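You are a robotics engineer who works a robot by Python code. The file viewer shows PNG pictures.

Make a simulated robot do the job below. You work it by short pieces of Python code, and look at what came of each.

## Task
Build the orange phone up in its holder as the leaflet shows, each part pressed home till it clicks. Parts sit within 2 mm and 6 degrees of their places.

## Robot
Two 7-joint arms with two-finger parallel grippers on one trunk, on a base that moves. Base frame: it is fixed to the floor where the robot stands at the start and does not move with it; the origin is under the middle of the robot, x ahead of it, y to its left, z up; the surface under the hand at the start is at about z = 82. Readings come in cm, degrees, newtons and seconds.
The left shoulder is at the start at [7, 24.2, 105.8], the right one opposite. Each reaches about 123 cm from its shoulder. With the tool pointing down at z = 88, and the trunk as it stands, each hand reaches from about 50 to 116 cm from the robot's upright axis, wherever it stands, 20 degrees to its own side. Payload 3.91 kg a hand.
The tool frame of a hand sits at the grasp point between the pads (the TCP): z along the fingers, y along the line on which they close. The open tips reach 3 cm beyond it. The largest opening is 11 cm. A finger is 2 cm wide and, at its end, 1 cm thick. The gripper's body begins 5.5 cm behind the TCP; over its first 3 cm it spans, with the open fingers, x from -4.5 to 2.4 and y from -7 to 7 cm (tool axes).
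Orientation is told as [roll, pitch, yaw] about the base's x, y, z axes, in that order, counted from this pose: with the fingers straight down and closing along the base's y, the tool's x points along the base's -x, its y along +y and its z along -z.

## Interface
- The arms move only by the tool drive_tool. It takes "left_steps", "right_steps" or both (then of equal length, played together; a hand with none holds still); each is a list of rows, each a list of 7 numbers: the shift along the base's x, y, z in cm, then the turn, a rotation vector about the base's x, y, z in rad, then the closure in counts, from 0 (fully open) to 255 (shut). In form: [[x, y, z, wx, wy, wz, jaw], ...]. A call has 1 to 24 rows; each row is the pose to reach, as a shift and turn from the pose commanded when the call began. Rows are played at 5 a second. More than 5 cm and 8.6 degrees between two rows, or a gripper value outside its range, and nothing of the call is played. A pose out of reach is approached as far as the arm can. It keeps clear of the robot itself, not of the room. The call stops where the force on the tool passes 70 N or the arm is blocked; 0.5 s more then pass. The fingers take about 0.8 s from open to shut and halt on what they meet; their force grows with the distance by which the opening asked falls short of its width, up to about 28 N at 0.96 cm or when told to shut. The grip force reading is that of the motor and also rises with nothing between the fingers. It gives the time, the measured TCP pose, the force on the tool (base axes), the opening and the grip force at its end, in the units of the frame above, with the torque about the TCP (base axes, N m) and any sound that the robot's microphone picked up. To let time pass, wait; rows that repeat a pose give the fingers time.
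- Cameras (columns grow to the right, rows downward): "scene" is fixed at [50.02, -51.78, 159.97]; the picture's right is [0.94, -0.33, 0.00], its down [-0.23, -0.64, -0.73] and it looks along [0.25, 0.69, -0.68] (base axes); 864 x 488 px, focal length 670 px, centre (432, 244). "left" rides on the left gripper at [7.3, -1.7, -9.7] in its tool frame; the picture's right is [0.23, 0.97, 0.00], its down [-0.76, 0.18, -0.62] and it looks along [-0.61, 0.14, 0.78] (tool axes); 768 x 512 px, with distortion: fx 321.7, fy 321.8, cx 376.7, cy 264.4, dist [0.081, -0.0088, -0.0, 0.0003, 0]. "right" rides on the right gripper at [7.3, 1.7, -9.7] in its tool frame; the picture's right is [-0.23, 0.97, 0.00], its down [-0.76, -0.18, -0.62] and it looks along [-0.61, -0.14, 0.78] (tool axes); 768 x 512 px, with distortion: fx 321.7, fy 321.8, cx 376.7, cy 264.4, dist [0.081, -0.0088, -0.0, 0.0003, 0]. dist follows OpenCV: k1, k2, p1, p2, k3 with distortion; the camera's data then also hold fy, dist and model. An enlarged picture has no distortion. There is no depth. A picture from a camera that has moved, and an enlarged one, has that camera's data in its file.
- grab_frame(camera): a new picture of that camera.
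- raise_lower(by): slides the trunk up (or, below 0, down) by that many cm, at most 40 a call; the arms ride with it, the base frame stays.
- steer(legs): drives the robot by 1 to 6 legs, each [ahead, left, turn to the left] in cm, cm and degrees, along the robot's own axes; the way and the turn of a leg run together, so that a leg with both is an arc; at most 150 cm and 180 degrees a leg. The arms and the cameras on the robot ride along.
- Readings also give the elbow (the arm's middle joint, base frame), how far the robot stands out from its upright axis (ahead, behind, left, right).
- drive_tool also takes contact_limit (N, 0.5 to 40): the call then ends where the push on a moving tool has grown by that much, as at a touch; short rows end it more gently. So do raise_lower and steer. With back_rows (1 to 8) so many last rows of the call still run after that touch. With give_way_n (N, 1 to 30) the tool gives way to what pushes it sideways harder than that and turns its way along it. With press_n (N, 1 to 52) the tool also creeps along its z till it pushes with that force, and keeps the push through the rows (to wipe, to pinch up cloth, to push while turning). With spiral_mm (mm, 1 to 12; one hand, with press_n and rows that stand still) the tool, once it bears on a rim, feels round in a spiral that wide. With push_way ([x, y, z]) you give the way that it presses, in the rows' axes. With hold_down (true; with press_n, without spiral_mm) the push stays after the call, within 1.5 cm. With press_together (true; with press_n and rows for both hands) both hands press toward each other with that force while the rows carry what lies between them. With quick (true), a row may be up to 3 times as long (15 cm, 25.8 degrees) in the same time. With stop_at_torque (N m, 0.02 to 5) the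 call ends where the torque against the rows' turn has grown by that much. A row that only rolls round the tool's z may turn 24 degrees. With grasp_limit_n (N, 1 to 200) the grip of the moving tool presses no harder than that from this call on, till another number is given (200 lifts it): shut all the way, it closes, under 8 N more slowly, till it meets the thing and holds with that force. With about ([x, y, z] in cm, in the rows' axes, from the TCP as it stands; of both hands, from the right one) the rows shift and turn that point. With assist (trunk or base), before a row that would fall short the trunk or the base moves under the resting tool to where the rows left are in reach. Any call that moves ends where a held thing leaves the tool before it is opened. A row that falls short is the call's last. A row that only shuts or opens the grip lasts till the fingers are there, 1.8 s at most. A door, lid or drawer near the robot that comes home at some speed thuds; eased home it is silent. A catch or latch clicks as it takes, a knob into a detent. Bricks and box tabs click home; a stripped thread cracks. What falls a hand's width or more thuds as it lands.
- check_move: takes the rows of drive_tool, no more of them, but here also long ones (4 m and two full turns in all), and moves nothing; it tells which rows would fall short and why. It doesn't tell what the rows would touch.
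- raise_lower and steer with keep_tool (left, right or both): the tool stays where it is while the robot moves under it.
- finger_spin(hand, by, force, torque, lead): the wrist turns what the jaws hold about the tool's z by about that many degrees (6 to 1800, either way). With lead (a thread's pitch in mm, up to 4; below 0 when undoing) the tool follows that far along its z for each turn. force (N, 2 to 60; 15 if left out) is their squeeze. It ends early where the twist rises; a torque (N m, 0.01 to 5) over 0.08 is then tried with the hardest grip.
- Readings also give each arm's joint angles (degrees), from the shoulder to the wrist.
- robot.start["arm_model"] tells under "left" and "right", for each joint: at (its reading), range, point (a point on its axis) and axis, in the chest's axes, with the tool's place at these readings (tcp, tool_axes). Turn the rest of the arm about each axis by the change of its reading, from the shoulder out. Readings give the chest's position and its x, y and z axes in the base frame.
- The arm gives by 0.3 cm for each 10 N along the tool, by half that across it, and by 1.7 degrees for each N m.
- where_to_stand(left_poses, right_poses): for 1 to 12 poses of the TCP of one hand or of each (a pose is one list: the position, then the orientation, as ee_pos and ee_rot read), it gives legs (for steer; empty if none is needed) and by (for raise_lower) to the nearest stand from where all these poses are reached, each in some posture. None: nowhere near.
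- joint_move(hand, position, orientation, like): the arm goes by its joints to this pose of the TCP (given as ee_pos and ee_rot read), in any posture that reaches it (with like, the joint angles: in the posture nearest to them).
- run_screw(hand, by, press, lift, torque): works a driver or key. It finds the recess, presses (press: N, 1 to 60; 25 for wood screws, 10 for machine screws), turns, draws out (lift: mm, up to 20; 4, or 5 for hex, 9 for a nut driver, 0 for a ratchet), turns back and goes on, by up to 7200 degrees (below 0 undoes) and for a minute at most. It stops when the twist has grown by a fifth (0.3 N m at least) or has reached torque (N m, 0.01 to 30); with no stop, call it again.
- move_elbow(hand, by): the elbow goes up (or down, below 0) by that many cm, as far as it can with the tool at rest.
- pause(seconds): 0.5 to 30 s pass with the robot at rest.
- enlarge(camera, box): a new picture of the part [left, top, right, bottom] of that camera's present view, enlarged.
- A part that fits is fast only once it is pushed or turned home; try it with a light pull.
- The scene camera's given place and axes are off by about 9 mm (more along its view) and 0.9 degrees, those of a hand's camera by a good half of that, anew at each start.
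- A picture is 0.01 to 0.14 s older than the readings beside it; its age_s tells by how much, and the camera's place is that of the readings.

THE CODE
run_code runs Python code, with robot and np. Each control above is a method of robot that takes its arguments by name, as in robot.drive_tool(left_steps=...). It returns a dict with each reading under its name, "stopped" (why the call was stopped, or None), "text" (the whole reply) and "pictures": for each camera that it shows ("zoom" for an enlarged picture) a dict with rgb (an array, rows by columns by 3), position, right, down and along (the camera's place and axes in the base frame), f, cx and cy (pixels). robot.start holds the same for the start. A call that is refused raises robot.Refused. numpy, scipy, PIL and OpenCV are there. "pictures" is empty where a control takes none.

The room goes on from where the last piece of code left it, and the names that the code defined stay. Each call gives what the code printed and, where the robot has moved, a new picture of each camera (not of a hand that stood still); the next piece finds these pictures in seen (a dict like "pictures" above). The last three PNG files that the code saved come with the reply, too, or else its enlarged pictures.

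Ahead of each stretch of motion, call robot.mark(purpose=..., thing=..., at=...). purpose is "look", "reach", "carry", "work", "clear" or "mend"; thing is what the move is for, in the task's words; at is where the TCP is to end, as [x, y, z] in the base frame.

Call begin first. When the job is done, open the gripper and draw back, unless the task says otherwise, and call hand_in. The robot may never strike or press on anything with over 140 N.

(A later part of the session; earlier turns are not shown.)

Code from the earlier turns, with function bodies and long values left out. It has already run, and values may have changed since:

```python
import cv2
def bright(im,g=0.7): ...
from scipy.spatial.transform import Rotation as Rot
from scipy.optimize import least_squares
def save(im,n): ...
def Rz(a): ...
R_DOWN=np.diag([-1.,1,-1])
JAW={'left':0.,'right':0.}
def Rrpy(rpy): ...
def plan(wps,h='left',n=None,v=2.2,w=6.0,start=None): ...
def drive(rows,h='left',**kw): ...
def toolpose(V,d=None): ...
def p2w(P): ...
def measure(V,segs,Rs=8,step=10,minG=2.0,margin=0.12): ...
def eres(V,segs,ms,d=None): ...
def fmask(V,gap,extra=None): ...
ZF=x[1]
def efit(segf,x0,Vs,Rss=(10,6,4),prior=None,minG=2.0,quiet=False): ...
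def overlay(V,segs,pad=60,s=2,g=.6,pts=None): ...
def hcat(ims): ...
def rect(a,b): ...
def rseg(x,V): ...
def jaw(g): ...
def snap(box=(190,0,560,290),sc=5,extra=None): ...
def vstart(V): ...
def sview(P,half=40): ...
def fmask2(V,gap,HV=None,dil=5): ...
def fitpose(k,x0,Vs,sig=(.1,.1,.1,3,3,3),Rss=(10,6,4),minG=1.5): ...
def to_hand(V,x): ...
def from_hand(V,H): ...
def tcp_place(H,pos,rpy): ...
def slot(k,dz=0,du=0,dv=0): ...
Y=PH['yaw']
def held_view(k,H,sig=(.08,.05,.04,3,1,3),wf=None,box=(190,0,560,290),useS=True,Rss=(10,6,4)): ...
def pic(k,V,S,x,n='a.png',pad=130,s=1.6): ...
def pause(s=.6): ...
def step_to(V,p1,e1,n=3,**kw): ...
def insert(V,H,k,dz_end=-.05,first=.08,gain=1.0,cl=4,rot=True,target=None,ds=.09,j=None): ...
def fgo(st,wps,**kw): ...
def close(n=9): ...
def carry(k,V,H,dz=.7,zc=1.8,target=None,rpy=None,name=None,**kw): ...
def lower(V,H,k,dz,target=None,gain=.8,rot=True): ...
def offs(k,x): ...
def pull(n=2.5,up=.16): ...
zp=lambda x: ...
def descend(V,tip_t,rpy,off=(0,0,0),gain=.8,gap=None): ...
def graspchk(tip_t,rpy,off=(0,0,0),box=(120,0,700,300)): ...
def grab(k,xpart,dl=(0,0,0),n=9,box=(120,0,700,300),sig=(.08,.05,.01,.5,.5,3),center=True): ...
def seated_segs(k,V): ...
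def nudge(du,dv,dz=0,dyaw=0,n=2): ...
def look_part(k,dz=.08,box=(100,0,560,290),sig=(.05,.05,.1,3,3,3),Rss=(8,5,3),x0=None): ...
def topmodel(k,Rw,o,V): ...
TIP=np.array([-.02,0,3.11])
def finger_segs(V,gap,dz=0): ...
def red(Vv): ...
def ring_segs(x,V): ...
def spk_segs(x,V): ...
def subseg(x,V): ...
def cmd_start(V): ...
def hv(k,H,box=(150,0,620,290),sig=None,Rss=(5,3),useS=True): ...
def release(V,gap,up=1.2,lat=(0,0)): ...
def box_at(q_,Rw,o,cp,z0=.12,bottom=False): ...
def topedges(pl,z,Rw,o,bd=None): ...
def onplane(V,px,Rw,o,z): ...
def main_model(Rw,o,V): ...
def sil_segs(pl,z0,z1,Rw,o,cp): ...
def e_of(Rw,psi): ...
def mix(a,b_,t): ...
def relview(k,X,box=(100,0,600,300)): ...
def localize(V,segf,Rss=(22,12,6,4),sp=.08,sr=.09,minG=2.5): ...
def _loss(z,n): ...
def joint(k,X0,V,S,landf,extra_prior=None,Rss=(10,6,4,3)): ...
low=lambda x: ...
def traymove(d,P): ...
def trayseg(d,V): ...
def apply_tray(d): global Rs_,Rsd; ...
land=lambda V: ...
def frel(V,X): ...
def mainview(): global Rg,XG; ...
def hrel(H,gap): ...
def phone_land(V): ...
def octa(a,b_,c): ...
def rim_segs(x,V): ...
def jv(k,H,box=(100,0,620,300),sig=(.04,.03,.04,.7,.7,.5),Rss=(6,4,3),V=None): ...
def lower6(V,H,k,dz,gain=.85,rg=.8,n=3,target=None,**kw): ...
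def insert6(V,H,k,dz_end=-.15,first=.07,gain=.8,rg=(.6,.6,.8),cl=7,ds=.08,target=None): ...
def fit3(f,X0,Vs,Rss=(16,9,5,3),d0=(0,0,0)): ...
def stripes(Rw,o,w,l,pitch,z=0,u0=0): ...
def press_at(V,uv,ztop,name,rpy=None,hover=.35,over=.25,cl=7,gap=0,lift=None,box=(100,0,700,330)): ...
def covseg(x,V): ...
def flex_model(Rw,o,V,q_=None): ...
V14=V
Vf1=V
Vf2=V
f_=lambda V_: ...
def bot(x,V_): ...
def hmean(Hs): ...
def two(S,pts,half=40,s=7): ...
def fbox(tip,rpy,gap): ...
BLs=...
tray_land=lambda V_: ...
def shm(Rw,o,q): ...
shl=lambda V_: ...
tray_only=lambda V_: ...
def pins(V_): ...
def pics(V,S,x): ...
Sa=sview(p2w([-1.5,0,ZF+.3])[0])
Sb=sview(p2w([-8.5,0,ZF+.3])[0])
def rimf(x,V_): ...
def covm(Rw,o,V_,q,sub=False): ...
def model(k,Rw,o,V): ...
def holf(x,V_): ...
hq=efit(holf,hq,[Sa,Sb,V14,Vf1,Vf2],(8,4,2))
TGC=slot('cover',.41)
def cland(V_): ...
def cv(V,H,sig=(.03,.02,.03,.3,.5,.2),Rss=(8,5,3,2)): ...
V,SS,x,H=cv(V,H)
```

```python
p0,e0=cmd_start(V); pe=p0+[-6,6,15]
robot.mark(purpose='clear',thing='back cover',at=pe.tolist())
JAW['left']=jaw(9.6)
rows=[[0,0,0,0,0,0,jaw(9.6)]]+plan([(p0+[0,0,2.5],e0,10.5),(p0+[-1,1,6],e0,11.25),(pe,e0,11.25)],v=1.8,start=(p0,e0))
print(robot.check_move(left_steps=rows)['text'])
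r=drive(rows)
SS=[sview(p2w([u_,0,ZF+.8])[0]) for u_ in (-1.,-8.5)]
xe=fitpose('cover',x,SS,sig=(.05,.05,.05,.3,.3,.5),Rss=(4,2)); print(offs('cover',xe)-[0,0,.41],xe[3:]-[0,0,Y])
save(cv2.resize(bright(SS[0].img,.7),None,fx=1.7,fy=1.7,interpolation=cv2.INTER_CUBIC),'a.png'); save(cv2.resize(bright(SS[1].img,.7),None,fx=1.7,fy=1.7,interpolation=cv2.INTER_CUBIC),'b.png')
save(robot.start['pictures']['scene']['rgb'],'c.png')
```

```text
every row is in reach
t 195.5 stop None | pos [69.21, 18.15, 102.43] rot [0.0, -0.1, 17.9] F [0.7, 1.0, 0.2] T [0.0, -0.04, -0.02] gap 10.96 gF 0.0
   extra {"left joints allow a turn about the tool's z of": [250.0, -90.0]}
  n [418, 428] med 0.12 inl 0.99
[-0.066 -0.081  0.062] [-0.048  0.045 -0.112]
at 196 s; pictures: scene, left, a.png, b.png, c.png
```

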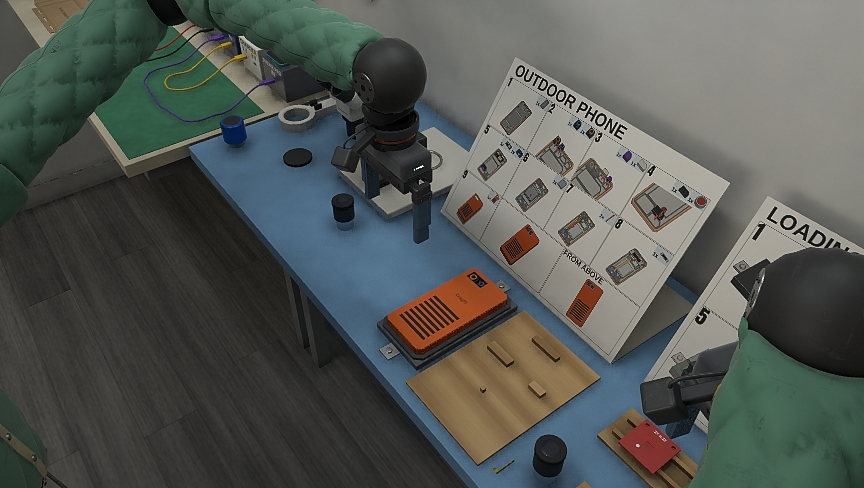

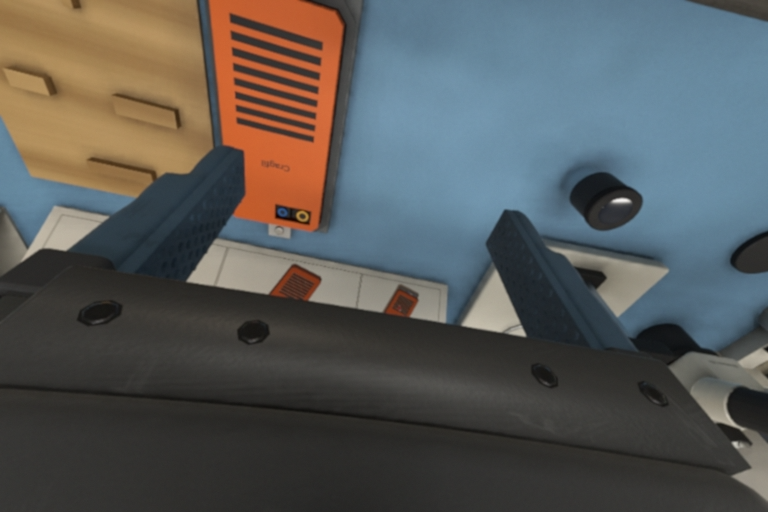

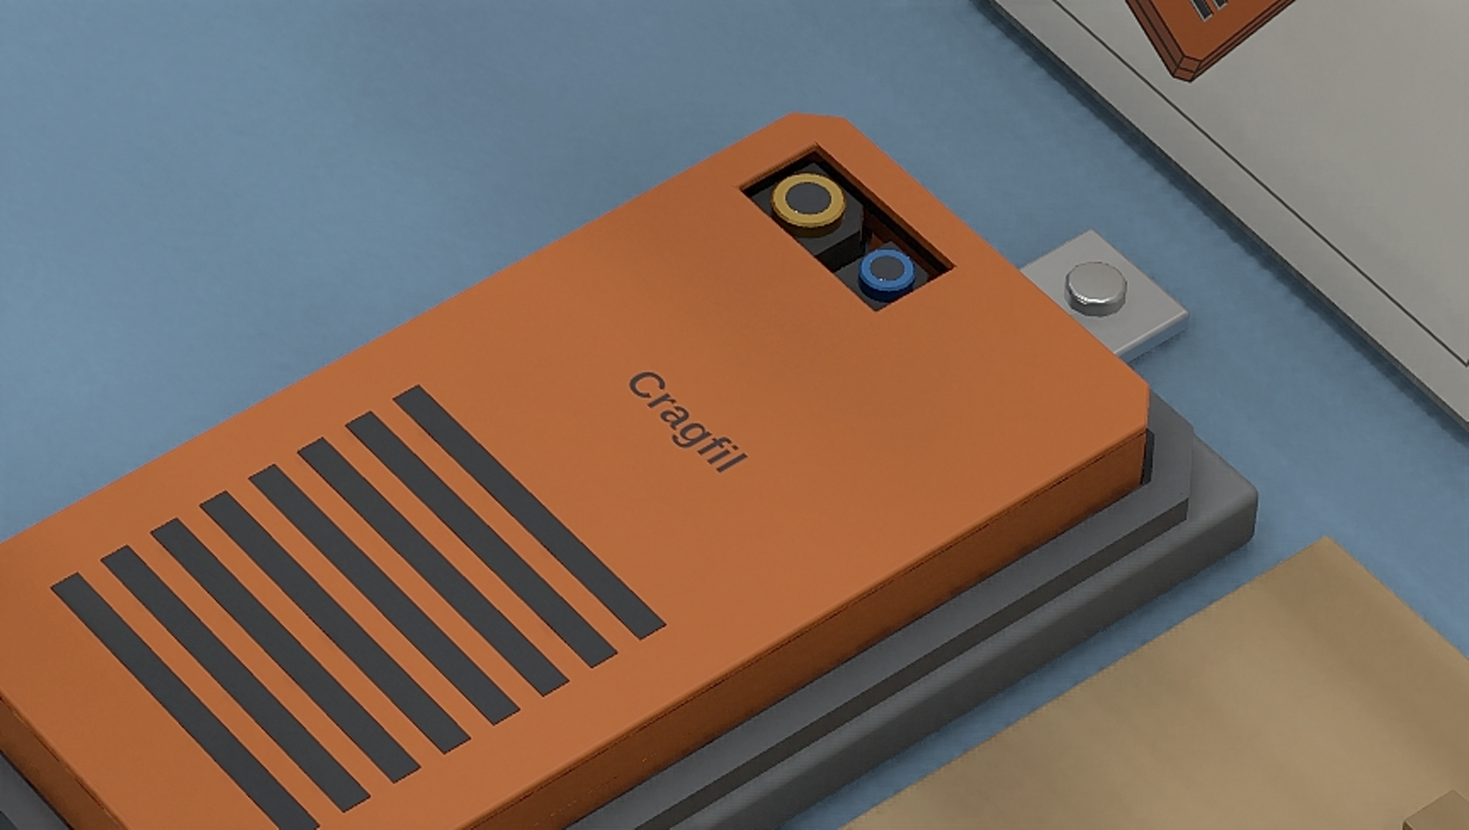

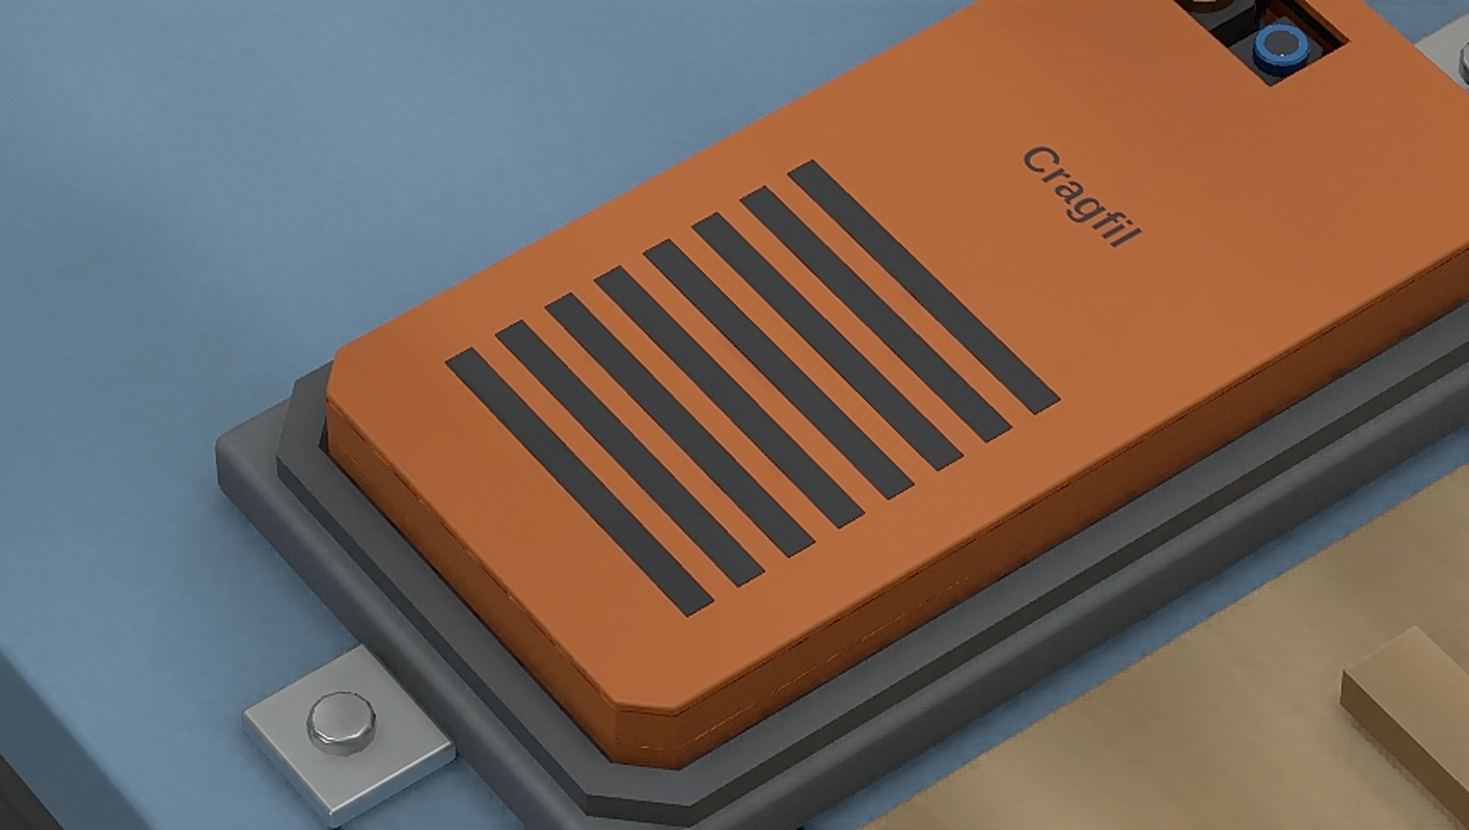

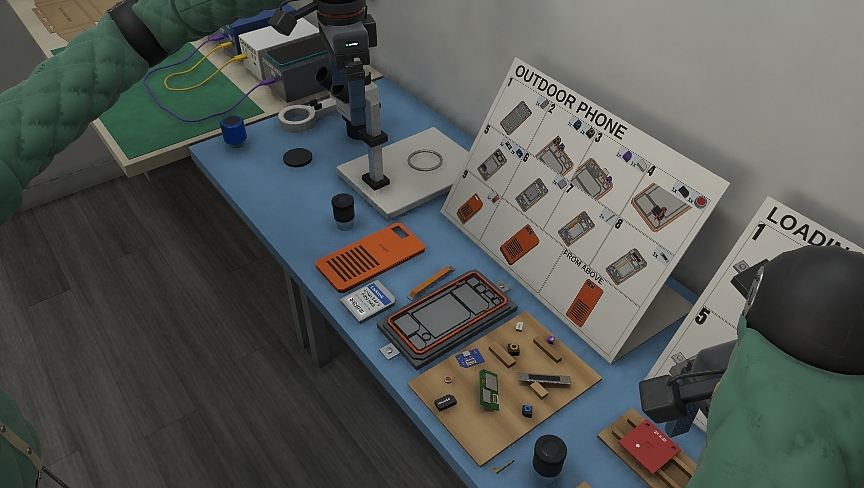

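Request:
hand_in()

```text
Handed in.
```

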